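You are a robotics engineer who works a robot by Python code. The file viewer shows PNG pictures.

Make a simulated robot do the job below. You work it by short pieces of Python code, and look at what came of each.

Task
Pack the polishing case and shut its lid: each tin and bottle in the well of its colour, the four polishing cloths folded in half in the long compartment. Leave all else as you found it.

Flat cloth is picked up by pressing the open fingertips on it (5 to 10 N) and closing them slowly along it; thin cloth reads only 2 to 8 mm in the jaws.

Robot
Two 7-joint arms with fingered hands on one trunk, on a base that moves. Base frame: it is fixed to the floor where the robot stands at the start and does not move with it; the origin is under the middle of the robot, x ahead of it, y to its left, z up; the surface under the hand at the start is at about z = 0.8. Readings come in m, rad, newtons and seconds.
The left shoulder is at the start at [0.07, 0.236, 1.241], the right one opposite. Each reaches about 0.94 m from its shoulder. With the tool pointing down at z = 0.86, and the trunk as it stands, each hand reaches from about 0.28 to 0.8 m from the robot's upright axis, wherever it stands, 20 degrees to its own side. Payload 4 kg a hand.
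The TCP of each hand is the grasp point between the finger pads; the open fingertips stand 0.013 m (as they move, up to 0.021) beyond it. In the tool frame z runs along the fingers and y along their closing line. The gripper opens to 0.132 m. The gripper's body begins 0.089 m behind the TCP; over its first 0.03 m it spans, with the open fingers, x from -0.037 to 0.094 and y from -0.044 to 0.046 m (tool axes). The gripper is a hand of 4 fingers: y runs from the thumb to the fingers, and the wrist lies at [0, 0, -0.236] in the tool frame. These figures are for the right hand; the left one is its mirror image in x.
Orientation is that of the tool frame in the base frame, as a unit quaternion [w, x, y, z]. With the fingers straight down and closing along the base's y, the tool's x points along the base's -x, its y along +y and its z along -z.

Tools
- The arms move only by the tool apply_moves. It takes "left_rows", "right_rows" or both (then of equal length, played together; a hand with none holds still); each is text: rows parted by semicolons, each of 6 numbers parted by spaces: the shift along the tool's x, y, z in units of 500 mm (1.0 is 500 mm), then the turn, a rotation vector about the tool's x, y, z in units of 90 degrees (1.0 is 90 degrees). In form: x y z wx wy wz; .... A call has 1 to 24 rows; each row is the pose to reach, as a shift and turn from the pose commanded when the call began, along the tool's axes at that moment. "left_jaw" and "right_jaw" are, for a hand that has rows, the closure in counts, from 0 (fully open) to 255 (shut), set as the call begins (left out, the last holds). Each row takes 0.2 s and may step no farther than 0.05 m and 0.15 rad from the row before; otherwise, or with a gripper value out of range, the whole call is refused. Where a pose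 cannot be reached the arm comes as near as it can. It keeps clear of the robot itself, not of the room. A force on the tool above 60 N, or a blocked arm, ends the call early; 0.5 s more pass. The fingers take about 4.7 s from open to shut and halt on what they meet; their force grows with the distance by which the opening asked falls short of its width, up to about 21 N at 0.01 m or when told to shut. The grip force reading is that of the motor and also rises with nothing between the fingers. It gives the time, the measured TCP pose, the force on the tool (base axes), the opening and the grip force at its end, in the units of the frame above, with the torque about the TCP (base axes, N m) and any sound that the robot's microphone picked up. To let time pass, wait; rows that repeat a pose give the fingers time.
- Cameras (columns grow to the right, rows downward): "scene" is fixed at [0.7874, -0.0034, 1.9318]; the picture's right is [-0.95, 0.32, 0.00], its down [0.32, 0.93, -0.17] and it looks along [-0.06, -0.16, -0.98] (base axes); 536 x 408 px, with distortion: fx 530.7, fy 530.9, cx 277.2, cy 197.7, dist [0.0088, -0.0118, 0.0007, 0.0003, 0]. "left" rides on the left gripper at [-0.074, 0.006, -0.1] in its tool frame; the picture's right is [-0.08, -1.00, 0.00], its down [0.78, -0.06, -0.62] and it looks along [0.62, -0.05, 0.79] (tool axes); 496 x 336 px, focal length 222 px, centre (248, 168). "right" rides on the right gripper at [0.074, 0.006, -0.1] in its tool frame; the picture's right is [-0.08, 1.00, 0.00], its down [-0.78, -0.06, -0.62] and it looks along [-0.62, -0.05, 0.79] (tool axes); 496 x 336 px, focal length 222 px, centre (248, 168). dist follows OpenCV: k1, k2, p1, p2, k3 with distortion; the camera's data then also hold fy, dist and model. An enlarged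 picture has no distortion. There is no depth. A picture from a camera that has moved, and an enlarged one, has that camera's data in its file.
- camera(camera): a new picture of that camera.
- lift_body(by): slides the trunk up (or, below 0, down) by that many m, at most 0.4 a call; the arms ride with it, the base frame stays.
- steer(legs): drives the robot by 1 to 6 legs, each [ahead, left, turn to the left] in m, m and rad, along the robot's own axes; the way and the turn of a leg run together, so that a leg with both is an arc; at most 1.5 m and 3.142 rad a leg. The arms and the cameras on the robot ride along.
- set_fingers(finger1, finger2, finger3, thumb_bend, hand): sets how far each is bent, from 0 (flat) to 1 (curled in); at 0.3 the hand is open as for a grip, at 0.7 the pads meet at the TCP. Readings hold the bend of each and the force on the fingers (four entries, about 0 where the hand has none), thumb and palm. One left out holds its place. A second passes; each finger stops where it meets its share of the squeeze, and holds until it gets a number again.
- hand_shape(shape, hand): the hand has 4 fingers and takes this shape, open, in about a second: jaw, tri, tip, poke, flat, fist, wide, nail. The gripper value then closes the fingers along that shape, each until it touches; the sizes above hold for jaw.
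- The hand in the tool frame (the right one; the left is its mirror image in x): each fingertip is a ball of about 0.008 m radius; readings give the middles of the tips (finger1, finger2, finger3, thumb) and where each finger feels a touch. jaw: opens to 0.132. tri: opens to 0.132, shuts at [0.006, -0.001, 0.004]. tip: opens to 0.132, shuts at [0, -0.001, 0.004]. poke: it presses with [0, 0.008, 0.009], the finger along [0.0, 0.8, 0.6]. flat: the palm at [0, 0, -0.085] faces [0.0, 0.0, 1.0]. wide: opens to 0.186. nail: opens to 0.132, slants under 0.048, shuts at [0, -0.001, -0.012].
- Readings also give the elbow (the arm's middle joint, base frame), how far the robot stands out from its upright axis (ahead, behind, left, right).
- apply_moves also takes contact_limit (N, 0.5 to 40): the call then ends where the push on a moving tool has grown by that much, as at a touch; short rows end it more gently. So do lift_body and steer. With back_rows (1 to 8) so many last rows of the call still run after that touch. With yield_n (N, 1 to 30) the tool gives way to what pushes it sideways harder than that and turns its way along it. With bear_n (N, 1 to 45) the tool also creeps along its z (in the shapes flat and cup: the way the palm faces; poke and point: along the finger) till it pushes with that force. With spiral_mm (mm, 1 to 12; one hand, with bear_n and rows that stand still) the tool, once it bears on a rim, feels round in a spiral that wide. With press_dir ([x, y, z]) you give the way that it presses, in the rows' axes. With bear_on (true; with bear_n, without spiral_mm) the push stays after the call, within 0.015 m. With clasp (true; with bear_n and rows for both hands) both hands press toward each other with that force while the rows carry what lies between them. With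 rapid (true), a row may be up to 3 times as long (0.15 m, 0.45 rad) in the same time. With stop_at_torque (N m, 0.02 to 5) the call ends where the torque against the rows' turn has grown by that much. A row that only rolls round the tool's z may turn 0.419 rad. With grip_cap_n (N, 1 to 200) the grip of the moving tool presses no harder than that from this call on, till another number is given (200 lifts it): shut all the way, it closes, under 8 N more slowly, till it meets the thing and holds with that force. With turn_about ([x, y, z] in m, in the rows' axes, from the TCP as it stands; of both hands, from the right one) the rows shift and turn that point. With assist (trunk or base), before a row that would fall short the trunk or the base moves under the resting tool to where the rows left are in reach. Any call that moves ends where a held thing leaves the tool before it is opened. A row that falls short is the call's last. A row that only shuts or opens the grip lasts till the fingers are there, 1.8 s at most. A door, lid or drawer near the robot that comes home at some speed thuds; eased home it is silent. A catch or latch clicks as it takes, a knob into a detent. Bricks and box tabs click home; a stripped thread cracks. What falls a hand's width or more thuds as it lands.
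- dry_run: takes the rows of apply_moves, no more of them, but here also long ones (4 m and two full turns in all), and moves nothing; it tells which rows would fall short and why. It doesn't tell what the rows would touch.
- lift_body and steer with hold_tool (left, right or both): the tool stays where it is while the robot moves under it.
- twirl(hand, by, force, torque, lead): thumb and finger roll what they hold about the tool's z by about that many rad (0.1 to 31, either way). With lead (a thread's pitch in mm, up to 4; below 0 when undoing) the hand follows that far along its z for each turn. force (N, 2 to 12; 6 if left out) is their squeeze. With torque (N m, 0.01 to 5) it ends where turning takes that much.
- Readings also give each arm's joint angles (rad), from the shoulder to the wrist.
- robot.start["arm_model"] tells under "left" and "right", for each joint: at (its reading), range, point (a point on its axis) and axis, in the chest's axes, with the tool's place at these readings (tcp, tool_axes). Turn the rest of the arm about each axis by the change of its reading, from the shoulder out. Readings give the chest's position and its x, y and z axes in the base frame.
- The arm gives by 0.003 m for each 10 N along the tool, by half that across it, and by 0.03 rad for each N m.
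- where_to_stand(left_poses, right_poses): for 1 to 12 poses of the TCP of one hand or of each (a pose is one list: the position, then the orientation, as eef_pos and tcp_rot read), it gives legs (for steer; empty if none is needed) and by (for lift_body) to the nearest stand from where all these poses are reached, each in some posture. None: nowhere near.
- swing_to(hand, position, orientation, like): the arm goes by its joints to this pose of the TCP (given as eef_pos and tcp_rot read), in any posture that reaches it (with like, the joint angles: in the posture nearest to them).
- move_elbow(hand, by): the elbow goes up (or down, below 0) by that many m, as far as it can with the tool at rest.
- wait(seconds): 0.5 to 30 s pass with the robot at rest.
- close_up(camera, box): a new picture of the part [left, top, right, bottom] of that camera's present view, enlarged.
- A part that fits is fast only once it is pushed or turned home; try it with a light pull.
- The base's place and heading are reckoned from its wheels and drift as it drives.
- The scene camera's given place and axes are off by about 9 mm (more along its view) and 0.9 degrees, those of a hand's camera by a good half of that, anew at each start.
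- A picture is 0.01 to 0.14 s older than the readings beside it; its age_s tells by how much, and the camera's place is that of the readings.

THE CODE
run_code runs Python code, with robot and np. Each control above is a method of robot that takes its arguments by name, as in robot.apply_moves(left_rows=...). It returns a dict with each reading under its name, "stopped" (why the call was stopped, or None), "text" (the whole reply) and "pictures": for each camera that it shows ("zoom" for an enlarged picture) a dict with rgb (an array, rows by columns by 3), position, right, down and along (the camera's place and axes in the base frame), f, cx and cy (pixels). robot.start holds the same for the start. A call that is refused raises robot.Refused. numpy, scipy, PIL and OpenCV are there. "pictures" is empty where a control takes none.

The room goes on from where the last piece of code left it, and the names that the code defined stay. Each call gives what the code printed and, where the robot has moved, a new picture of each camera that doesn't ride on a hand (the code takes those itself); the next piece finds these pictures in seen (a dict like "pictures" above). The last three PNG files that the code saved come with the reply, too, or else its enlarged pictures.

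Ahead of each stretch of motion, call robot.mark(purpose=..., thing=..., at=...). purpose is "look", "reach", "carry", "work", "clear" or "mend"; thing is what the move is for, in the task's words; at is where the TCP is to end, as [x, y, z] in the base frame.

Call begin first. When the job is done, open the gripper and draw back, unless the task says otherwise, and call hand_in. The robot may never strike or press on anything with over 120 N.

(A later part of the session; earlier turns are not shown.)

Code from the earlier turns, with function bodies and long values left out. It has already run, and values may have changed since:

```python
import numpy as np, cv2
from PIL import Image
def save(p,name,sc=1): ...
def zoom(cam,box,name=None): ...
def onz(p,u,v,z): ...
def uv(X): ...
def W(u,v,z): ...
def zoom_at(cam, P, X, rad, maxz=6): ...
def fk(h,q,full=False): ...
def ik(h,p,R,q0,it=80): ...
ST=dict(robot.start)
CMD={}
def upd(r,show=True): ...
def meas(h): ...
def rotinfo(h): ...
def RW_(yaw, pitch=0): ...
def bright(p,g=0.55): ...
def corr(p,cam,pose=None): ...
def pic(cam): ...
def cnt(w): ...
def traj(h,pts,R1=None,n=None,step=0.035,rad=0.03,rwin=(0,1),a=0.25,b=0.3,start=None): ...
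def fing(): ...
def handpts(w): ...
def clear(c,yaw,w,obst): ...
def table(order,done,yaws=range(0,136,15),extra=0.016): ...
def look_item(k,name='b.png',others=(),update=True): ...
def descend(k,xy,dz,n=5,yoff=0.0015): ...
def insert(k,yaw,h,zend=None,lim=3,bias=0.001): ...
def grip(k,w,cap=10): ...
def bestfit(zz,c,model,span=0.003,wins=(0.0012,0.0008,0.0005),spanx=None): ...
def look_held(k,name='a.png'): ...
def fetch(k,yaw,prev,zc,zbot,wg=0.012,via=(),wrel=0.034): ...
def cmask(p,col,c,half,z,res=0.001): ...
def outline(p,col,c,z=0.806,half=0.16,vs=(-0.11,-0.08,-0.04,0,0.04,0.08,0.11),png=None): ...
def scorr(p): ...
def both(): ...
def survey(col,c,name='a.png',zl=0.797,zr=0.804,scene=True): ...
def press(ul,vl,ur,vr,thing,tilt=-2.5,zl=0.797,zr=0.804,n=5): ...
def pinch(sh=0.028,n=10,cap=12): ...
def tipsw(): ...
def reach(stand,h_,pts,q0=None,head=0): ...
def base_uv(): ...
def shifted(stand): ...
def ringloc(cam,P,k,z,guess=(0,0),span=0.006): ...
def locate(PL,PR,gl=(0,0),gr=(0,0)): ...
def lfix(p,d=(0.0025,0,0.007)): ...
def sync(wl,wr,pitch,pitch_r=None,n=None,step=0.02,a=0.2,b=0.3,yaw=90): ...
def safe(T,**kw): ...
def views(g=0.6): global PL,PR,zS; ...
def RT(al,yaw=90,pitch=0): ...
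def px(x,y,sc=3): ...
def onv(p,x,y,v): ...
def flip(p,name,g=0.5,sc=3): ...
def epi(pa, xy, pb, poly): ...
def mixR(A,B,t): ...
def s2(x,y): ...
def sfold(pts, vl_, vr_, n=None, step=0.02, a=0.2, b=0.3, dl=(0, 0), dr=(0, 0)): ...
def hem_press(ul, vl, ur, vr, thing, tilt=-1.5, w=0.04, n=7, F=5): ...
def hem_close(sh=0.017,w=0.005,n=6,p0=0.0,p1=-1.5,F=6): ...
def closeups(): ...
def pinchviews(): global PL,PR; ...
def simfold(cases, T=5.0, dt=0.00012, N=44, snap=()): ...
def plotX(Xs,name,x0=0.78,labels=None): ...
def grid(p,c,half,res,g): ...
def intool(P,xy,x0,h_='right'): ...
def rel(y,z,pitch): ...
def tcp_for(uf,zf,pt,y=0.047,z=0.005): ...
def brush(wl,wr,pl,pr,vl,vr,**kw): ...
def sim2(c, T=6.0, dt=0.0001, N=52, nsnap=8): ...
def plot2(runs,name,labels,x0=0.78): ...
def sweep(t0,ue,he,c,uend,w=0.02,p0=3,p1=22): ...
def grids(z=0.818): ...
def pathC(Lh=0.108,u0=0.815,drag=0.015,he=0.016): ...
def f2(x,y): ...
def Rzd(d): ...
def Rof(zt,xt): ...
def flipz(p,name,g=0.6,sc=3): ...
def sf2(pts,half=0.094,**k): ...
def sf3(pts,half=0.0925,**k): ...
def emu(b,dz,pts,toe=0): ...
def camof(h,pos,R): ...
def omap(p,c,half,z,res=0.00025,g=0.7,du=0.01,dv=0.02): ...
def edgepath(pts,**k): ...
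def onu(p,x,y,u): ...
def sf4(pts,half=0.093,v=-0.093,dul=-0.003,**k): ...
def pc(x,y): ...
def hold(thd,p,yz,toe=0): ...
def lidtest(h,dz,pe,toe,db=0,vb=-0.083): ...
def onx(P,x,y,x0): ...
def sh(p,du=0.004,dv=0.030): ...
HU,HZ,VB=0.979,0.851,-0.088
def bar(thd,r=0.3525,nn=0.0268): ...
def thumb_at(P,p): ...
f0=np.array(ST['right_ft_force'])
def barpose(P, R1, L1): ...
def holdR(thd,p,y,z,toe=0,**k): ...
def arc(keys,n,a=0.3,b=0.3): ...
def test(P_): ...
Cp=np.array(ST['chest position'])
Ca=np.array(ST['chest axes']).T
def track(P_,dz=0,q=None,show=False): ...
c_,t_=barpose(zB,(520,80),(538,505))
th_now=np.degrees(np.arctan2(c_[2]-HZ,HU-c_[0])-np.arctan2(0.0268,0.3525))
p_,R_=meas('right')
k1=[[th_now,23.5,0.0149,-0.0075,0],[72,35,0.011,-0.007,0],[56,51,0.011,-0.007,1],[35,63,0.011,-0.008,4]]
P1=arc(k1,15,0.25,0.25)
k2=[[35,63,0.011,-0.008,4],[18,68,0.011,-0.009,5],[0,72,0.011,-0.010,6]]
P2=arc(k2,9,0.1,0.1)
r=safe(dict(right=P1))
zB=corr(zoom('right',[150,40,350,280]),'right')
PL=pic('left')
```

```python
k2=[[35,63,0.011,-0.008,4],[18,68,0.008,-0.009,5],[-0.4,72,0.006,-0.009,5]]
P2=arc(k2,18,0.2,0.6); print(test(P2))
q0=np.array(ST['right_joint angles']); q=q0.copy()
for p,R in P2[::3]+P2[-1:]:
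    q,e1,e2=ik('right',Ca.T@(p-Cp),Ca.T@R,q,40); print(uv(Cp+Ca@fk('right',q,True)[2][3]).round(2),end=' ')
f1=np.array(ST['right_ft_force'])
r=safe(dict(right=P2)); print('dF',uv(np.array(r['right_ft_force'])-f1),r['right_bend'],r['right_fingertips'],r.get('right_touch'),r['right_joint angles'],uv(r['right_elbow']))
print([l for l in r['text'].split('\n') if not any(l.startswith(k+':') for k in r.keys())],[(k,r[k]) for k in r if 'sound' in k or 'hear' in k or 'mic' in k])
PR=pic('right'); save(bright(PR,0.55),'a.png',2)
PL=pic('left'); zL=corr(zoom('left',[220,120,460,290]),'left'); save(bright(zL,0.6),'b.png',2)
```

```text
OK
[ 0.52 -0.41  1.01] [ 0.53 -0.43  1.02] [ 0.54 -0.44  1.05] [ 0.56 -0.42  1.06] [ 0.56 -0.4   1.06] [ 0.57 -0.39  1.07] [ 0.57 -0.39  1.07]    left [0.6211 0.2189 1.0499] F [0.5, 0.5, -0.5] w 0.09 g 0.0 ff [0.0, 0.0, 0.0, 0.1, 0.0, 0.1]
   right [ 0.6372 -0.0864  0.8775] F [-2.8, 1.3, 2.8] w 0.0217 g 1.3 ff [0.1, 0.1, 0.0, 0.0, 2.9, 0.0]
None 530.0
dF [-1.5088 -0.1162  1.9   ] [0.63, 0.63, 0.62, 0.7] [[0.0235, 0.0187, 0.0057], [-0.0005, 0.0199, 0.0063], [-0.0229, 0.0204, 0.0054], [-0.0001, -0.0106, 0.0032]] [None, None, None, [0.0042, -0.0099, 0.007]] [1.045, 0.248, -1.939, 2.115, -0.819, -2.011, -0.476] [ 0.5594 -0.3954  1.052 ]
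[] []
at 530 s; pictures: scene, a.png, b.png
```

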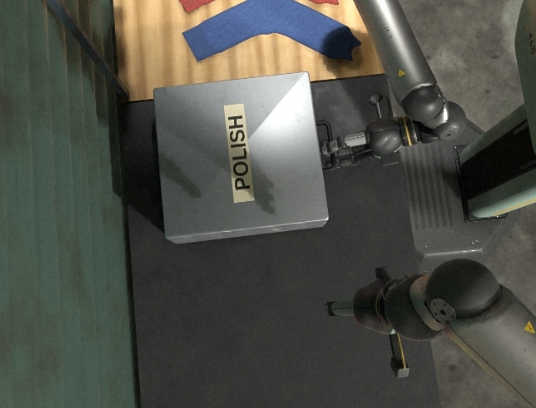

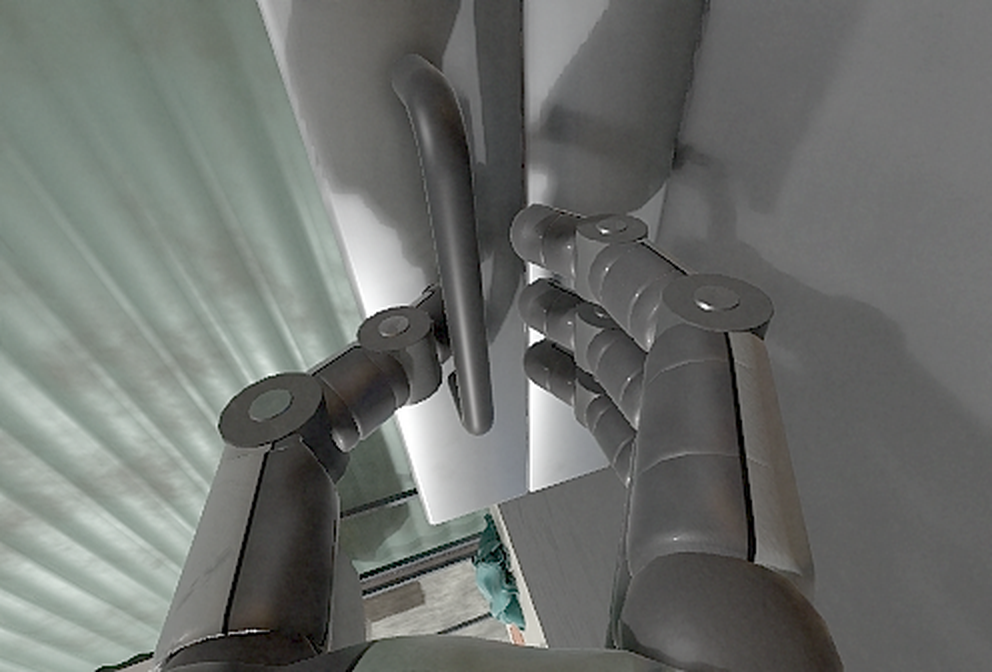

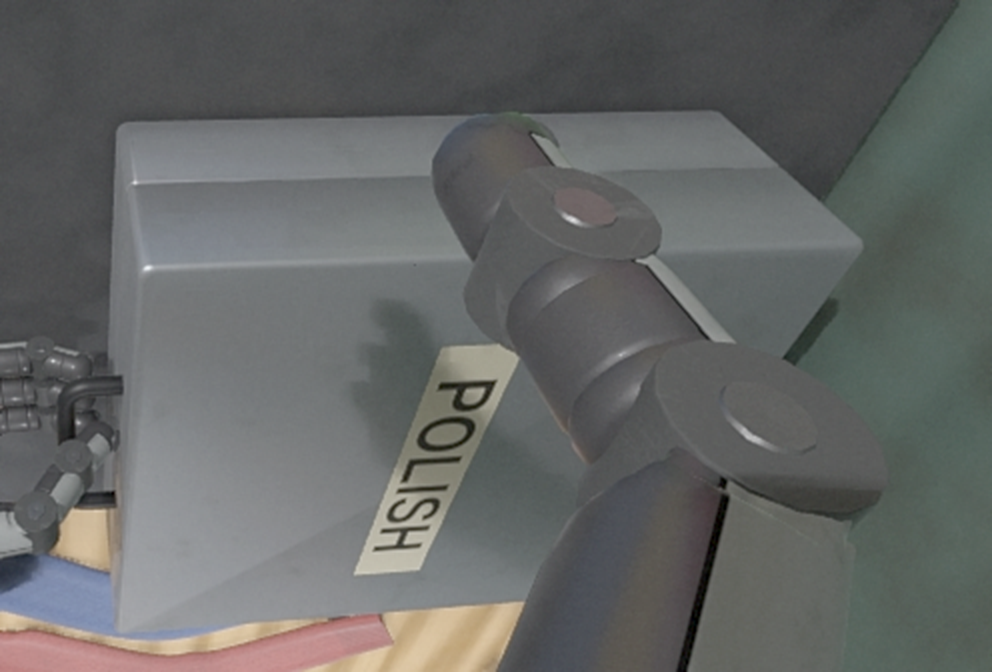

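```python
print([l for l in r['text'].split('\n') if any(w in l.lower() for w in('sound','click','thud','heard'))])
z1=corr(zoom('right',[225,0,308,60]),'right'); z2=corr(zoom('right',[215,200,300,270]),'right')
Image.fromarray(np.hstack([bright(z1,0.6)['rgb'],bright(z2,0.6)['rgb']])).resize((1488,504),Image.LANCZOS).save('a.png')
z3=corr(zoom('left',[230,140,315,200]),'left'); z4=corr(zoom('left',[370,140,455,200]),'left')
Image.fromarray(np.hstack([bright(z3,0.7)['rgb'],bright(z4,0.7)['rgb']])).resize((1488,504),Image.LANCZOS).save('b.png')
print(barpose(PR,(428,88),(478,425)))
for q in [(524,0),(526,190),(529,490)]: print(onu(PR,*s2(*q),0.6575).round(4))
```

```text
[]
(array([ 0.626 , -0.1018,  0.8821]), array([ 0.0144, -0.0006, -0.0133]))
[ 0.6575 -0.1586  0.8525]
[ 0.6575 -0.1133  0.8525]
[0.6575 0.0614 0.8524]
at 530 s; pictures: a.png, b.png
```

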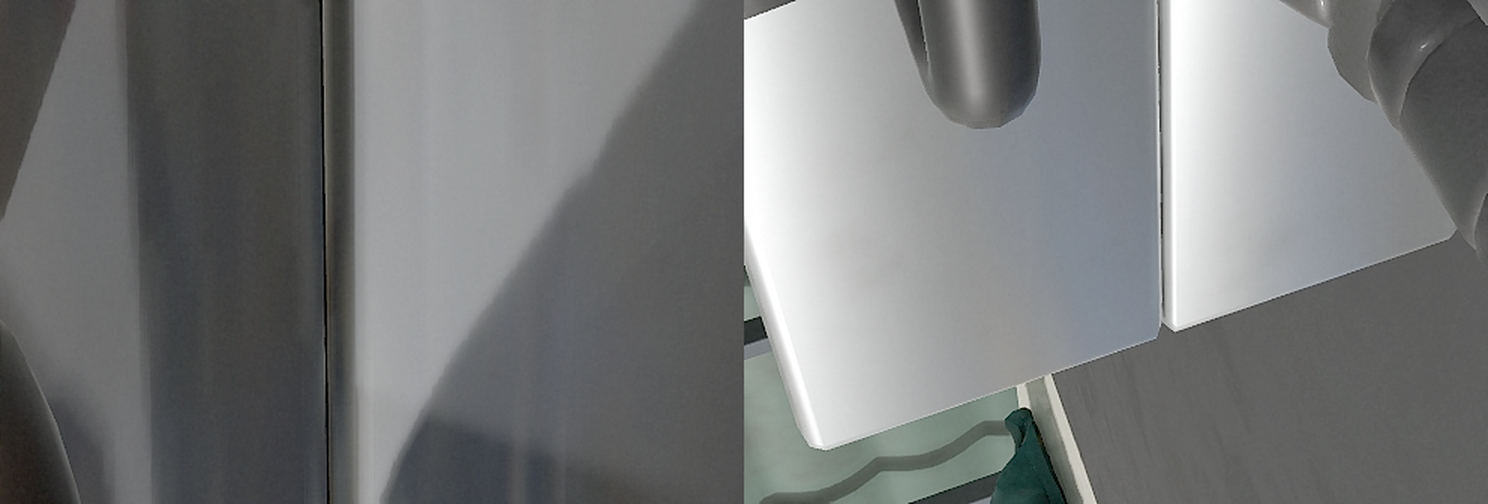

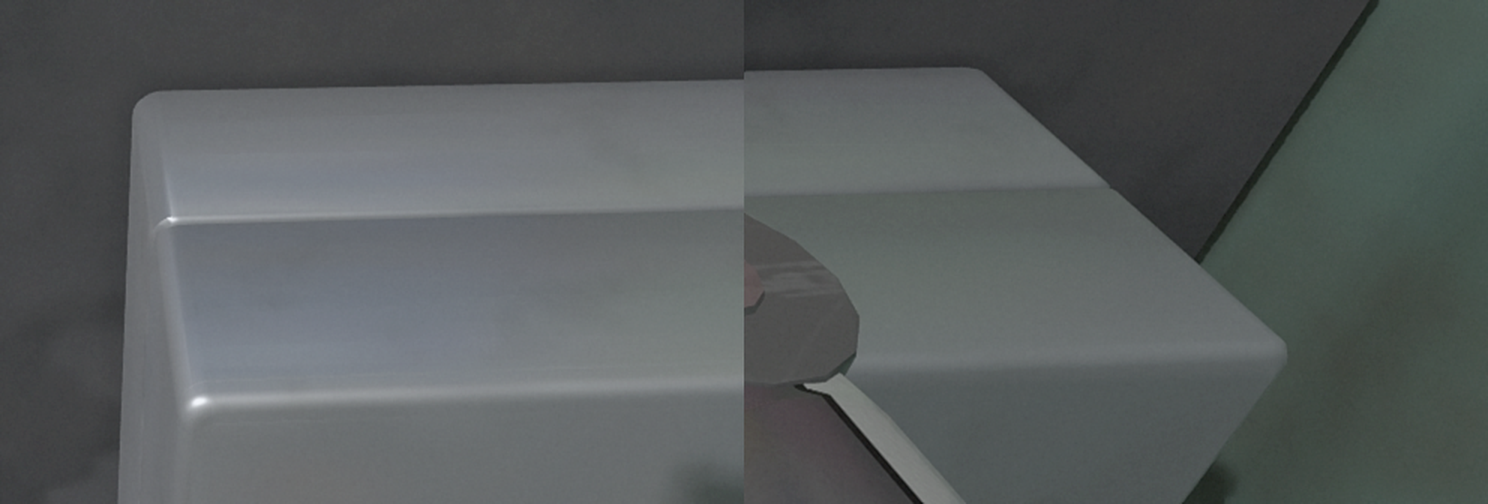

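```python
s15=lambda x,y:(x/1.5-0.17,y/1.5-0.17)
F=[s15(180,92),s15(190,221),s15(215,402)]; B=[s15(970-744,69),s15(1100-744,188),s15(1270-744,343)]
for pts,z_ in((F,z3),(B,z4)):
    b=uv(onz(z_,*pts[0],0.7985)); print([onv(z_,*q,b[1]).round(4) for q in pts])
zS=scorr(zoom('scene',[135,60,345,255])); save(bright(zS,0.7),'a.png',2)
for q in []: pass
```

```text
[array([0.6574, 0.0582, 0.7985]), array([0.6547, 0.0582, 0.8467]), array([0.6538, 0.0582, 0.9015])]
[array([0.9585, 0.0677, 0.7985]), array([0.9582, 0.0677, 0.847 ]), array([0.9581, 0.0677, 0.8994])]
at 530 s; pictures: a.png
```

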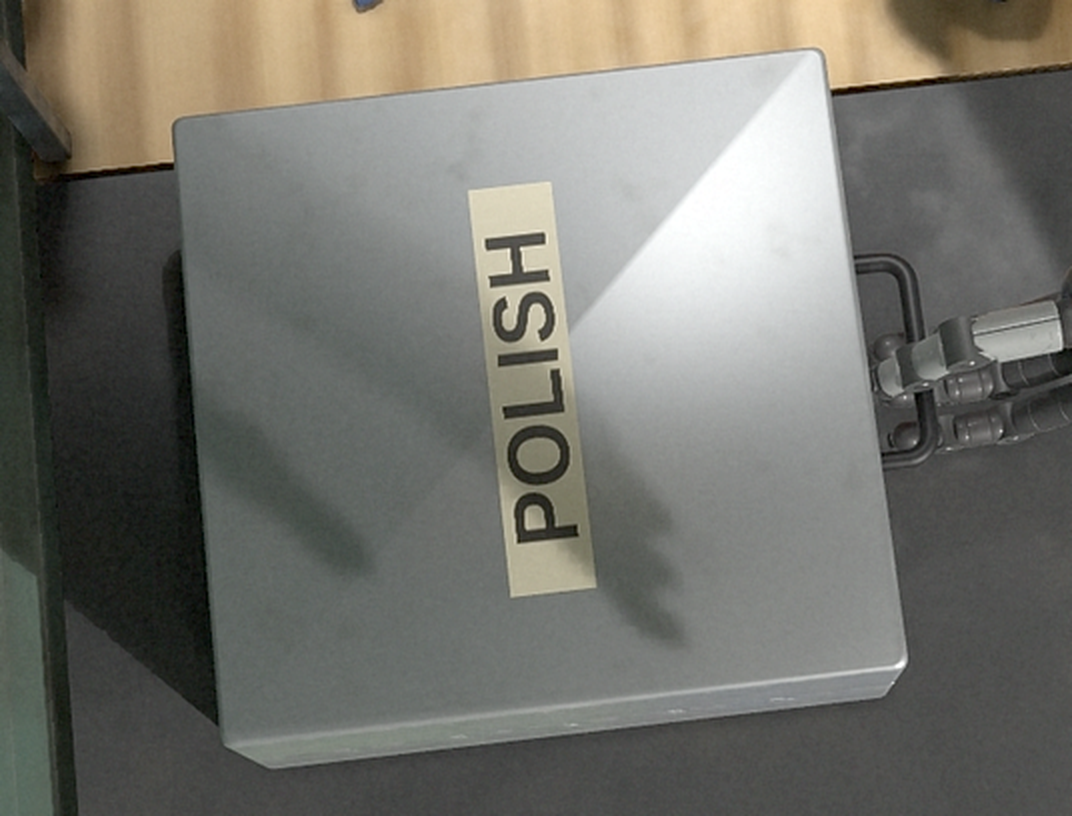

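```python
CMD['right']=meas('right'); c=uv(CMD['right'][0]); R0=CMD['right'][1]
Pa=[(W(*(c+[-0.003,0,0.002])),R0),(W(*(c+[-0.0045,0,0.004])),R0)]
for end,pe,toe in(((0.56,-0.20,0.98),72,15),((0.57,-0.25,1.0),65,15),((0.58,-0.28,1.02),60,20),((0.57,-0.16,0.98),75,10)):
    Pb=[(W(*(c+d)),R0) for d in([-0.006,0,0.005],[-0.009,0,0.006],[-0.015,0,0.007])]
    Pb+=traj('right',[c+[-0.055,-0.01,0.015],end],Rzd(toe)@RW_(90,pe),n=13,rad=0.03,rwin=(0.25,1),a=0.3,b=0.35,start=Pb[-1])
    print(end,pe,toe,test(Pa+Pb))
```

```text
(0.56, -0.2, 0.98) 72 15 right hand would fall short: row 7, 8, 9, 10, 11, 12, 13, 14, 15, 16, 17, 18 (row 7: joint 6 at its end (1 is at the shoulder); short by 0.005 m and 0.0 rad; the last pose is in reach with the trunk m
(0.57, -0.25, 1.0) 65 15 right hand would fall short: row 7, 8, 9, 10, 11, 12, 13, 14, 15, 16, 17, 18 (row 7: joint 6 at its end (1 is at the shoulder); short by 0.008 m and 0.0 rad; the last pose is in reach with the trunk m
(0.58, -0.28, 1.02) 60 20 right hand would fall short: row 7, 8, 9, 10, 11, 12, 13, 14, 15, 16, 17, 18 (row 7: joint 6 at its end (1 is at the shoulder); short by 0.009 m and 0.0 rad; the last pose is in reach with the trunk m
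(0.57, -0.16, 0.98) 75 10 right hand would fall short: row 7, 8, 9, 10, 11, 12, 13, 14, 15, 16, 17, 18 (row 7: joint 6 at its end (1 is at the shoulder); short by 0.003 m and 0.0 rad; the last pose is in reach with the trunk m
at 530 s; pictures: scene
```

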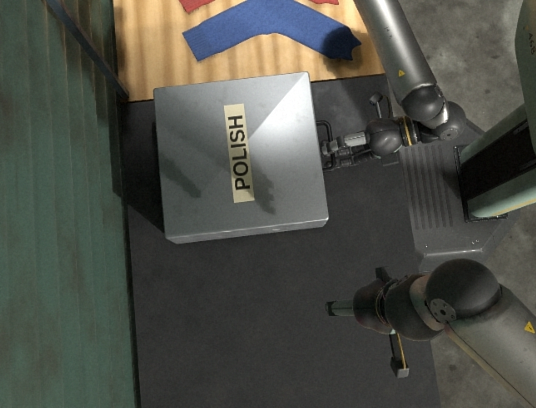

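```python
robot.mark(purpose='clear',thing='lid of the polishing case',at=list(W(0.43,-0.087,0.885)))
r=safe(dict(right=Pa))
Pb=[(W(*(c+d)),R0) for d in([-0.006,0,0.005],[-0.008,0,0.0055],[-0.010,0,0.006],[-0.013,0,0.006],[-0.016,0,0.006],[-0.018,0,0.006])]
r=safe(dict(right=Pb),right_jaw=cnt(0.055)); tipsw(); print(r.get('right_touch'))
PR=pic('right'); save(bright(PR,0.55),'a.png',2)
```

```text
left [0.6213 0.219  1.0497] F [0.2, 0.3, -0.5] w 0.09 g 0.2 ff [0.0, 0.0, 0.0, 0.0, 0.0, 0.0]
   right [ 0.6336 -0.0862  0.8813] F [-0.1, 0.9, 1.5] w 0.0234 g 0.6 ff [0.1, 0.1, 0.0, 0.1, 1.3, 0.0]
None 530.9
   left [0.6213 0.2187 1.0499] F [0.1, 0.9, -0.3] w 0.09 g 0.1 ff [0.0, 0.0, 0.0, 0.0, 0.0, 0.0]
   right [ 0.6201 -0.0868  0.8831] F [-1.3, 1.1, 1.2] w 0.0538 g 0.1 ff [0.0, 0.0, 0.0, 0.0, 0.0, 0.0]
None 532.7
left finger2 [0.5687 0.2176 1.0388] thumb [0.677  0.2185 1.0509]
right finger2 [ 0.6139 -0.0865  0.8484] thumb [ 0.6354 -0.086   0.9161]
None
at 533 s; pictures: scene, a.png
```

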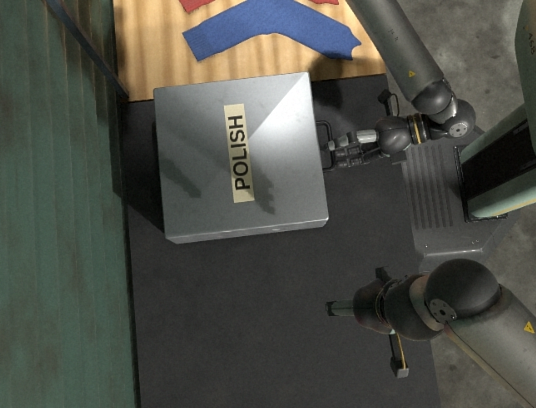

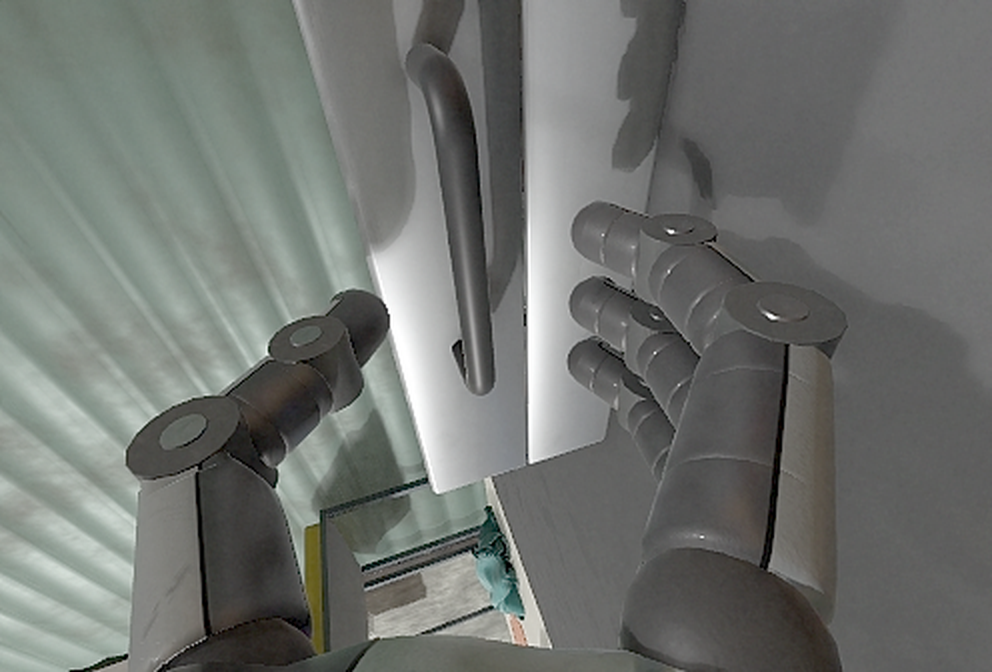

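```python
robot.mark(purpose='clear',thing='polishing case',at=list(W(0.40,-0.087,0.883)))
r=upd(robot.steer(legs=[[-0.22,0,0]]),False); both(); print(r['stopped'],r['clock'],base_uv())
for h_ in('left','right'): CMD[h_]=meas(h_)
PR=pic('right'); z1=zoom_at('right',PR['raw'],W(0.66,-0.09,0.85),0.17); flipped=bright(z1 or PR,0.6); save(flipped,'a.png',2)
S1=robot.camera(camera='scene')['pictures']['scene']; S0=robot.start['pictures']['scene']
Image.fromarray(np.hstack([bright(S0,0.7)['rgb'],bright(S1,0.7)['rgb']])).resize((1608,612),Image.LANCZOS).save('b.png')
```

```text
left [0.4051 0.2178 1.0502] F [0.7, 0.3, -0.2] w 0.09 g 0.0 ff [0.1, 0.1, 0.0, 0.0, 0.1, 0.0]
   right [ 0.4029 -0.0873  0.8833] F [-1.0, 1.1, 1.1] w 0.0538 g 0.1 ff [0.1, 0.0, 0.0, 0.0, 0.1, 0.0]
None 535.0 [-0.0197 -0.1039]
at 535 s; pictures: scene, a.png, b.png
```

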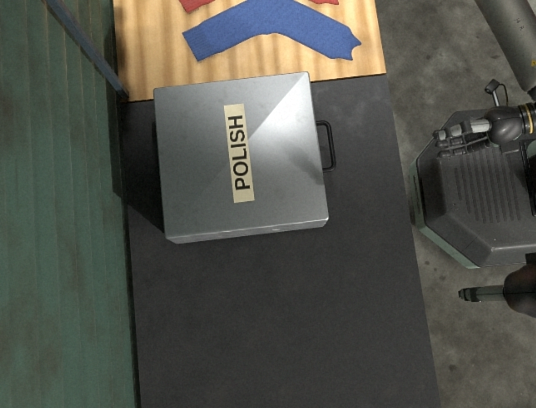

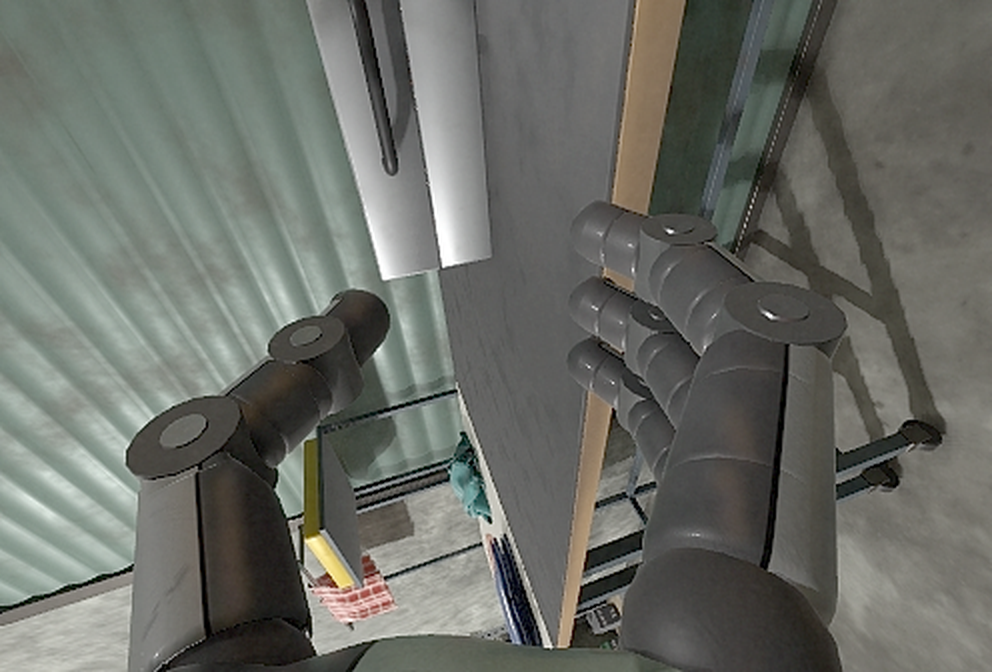

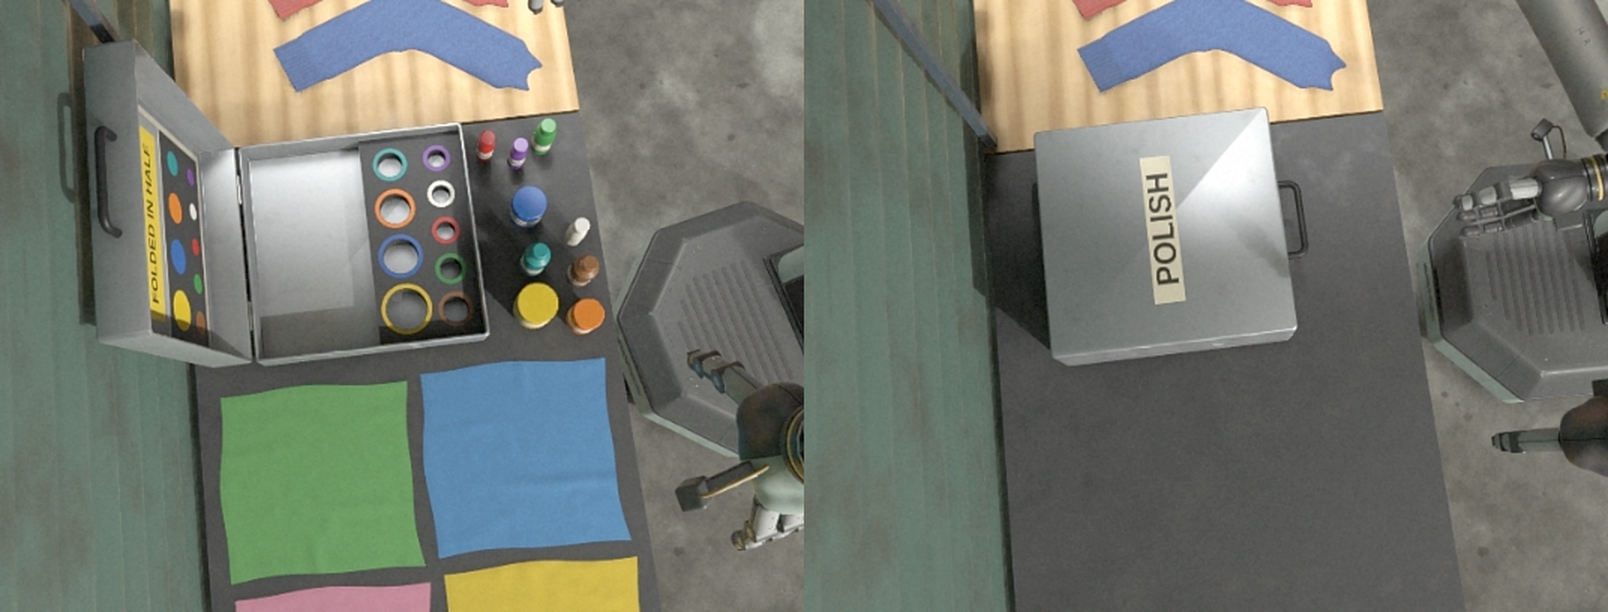

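```python
z1=zoom('right',[170,85,260,145]); save(bright(z1,0.7),'a.png',2)
```

```text
at 535 s; pictures: a.png
```

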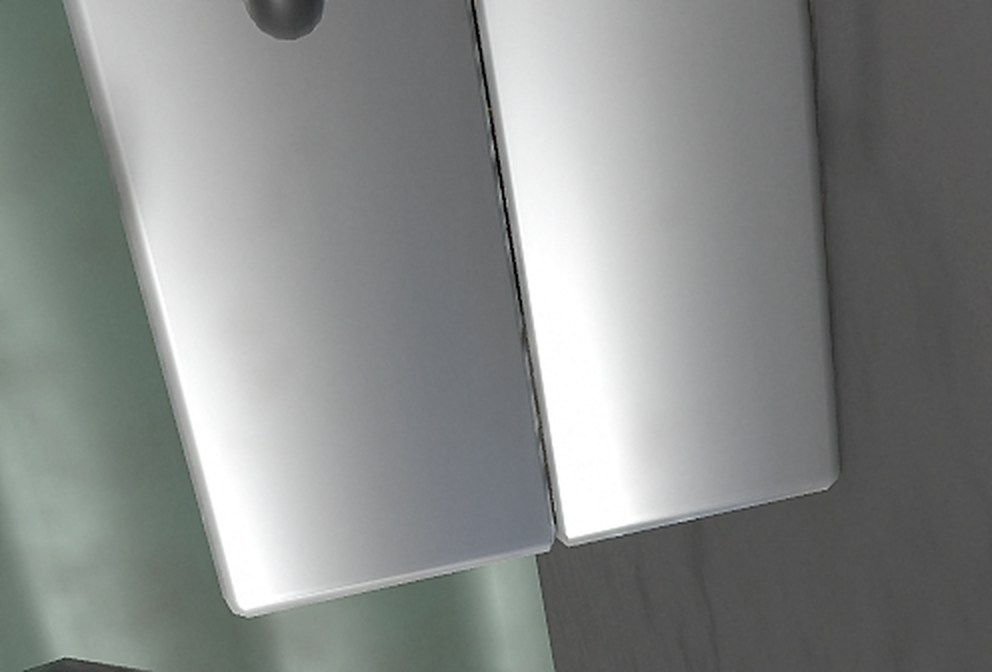

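Request:
hand_in()

```text
Handed in.
```

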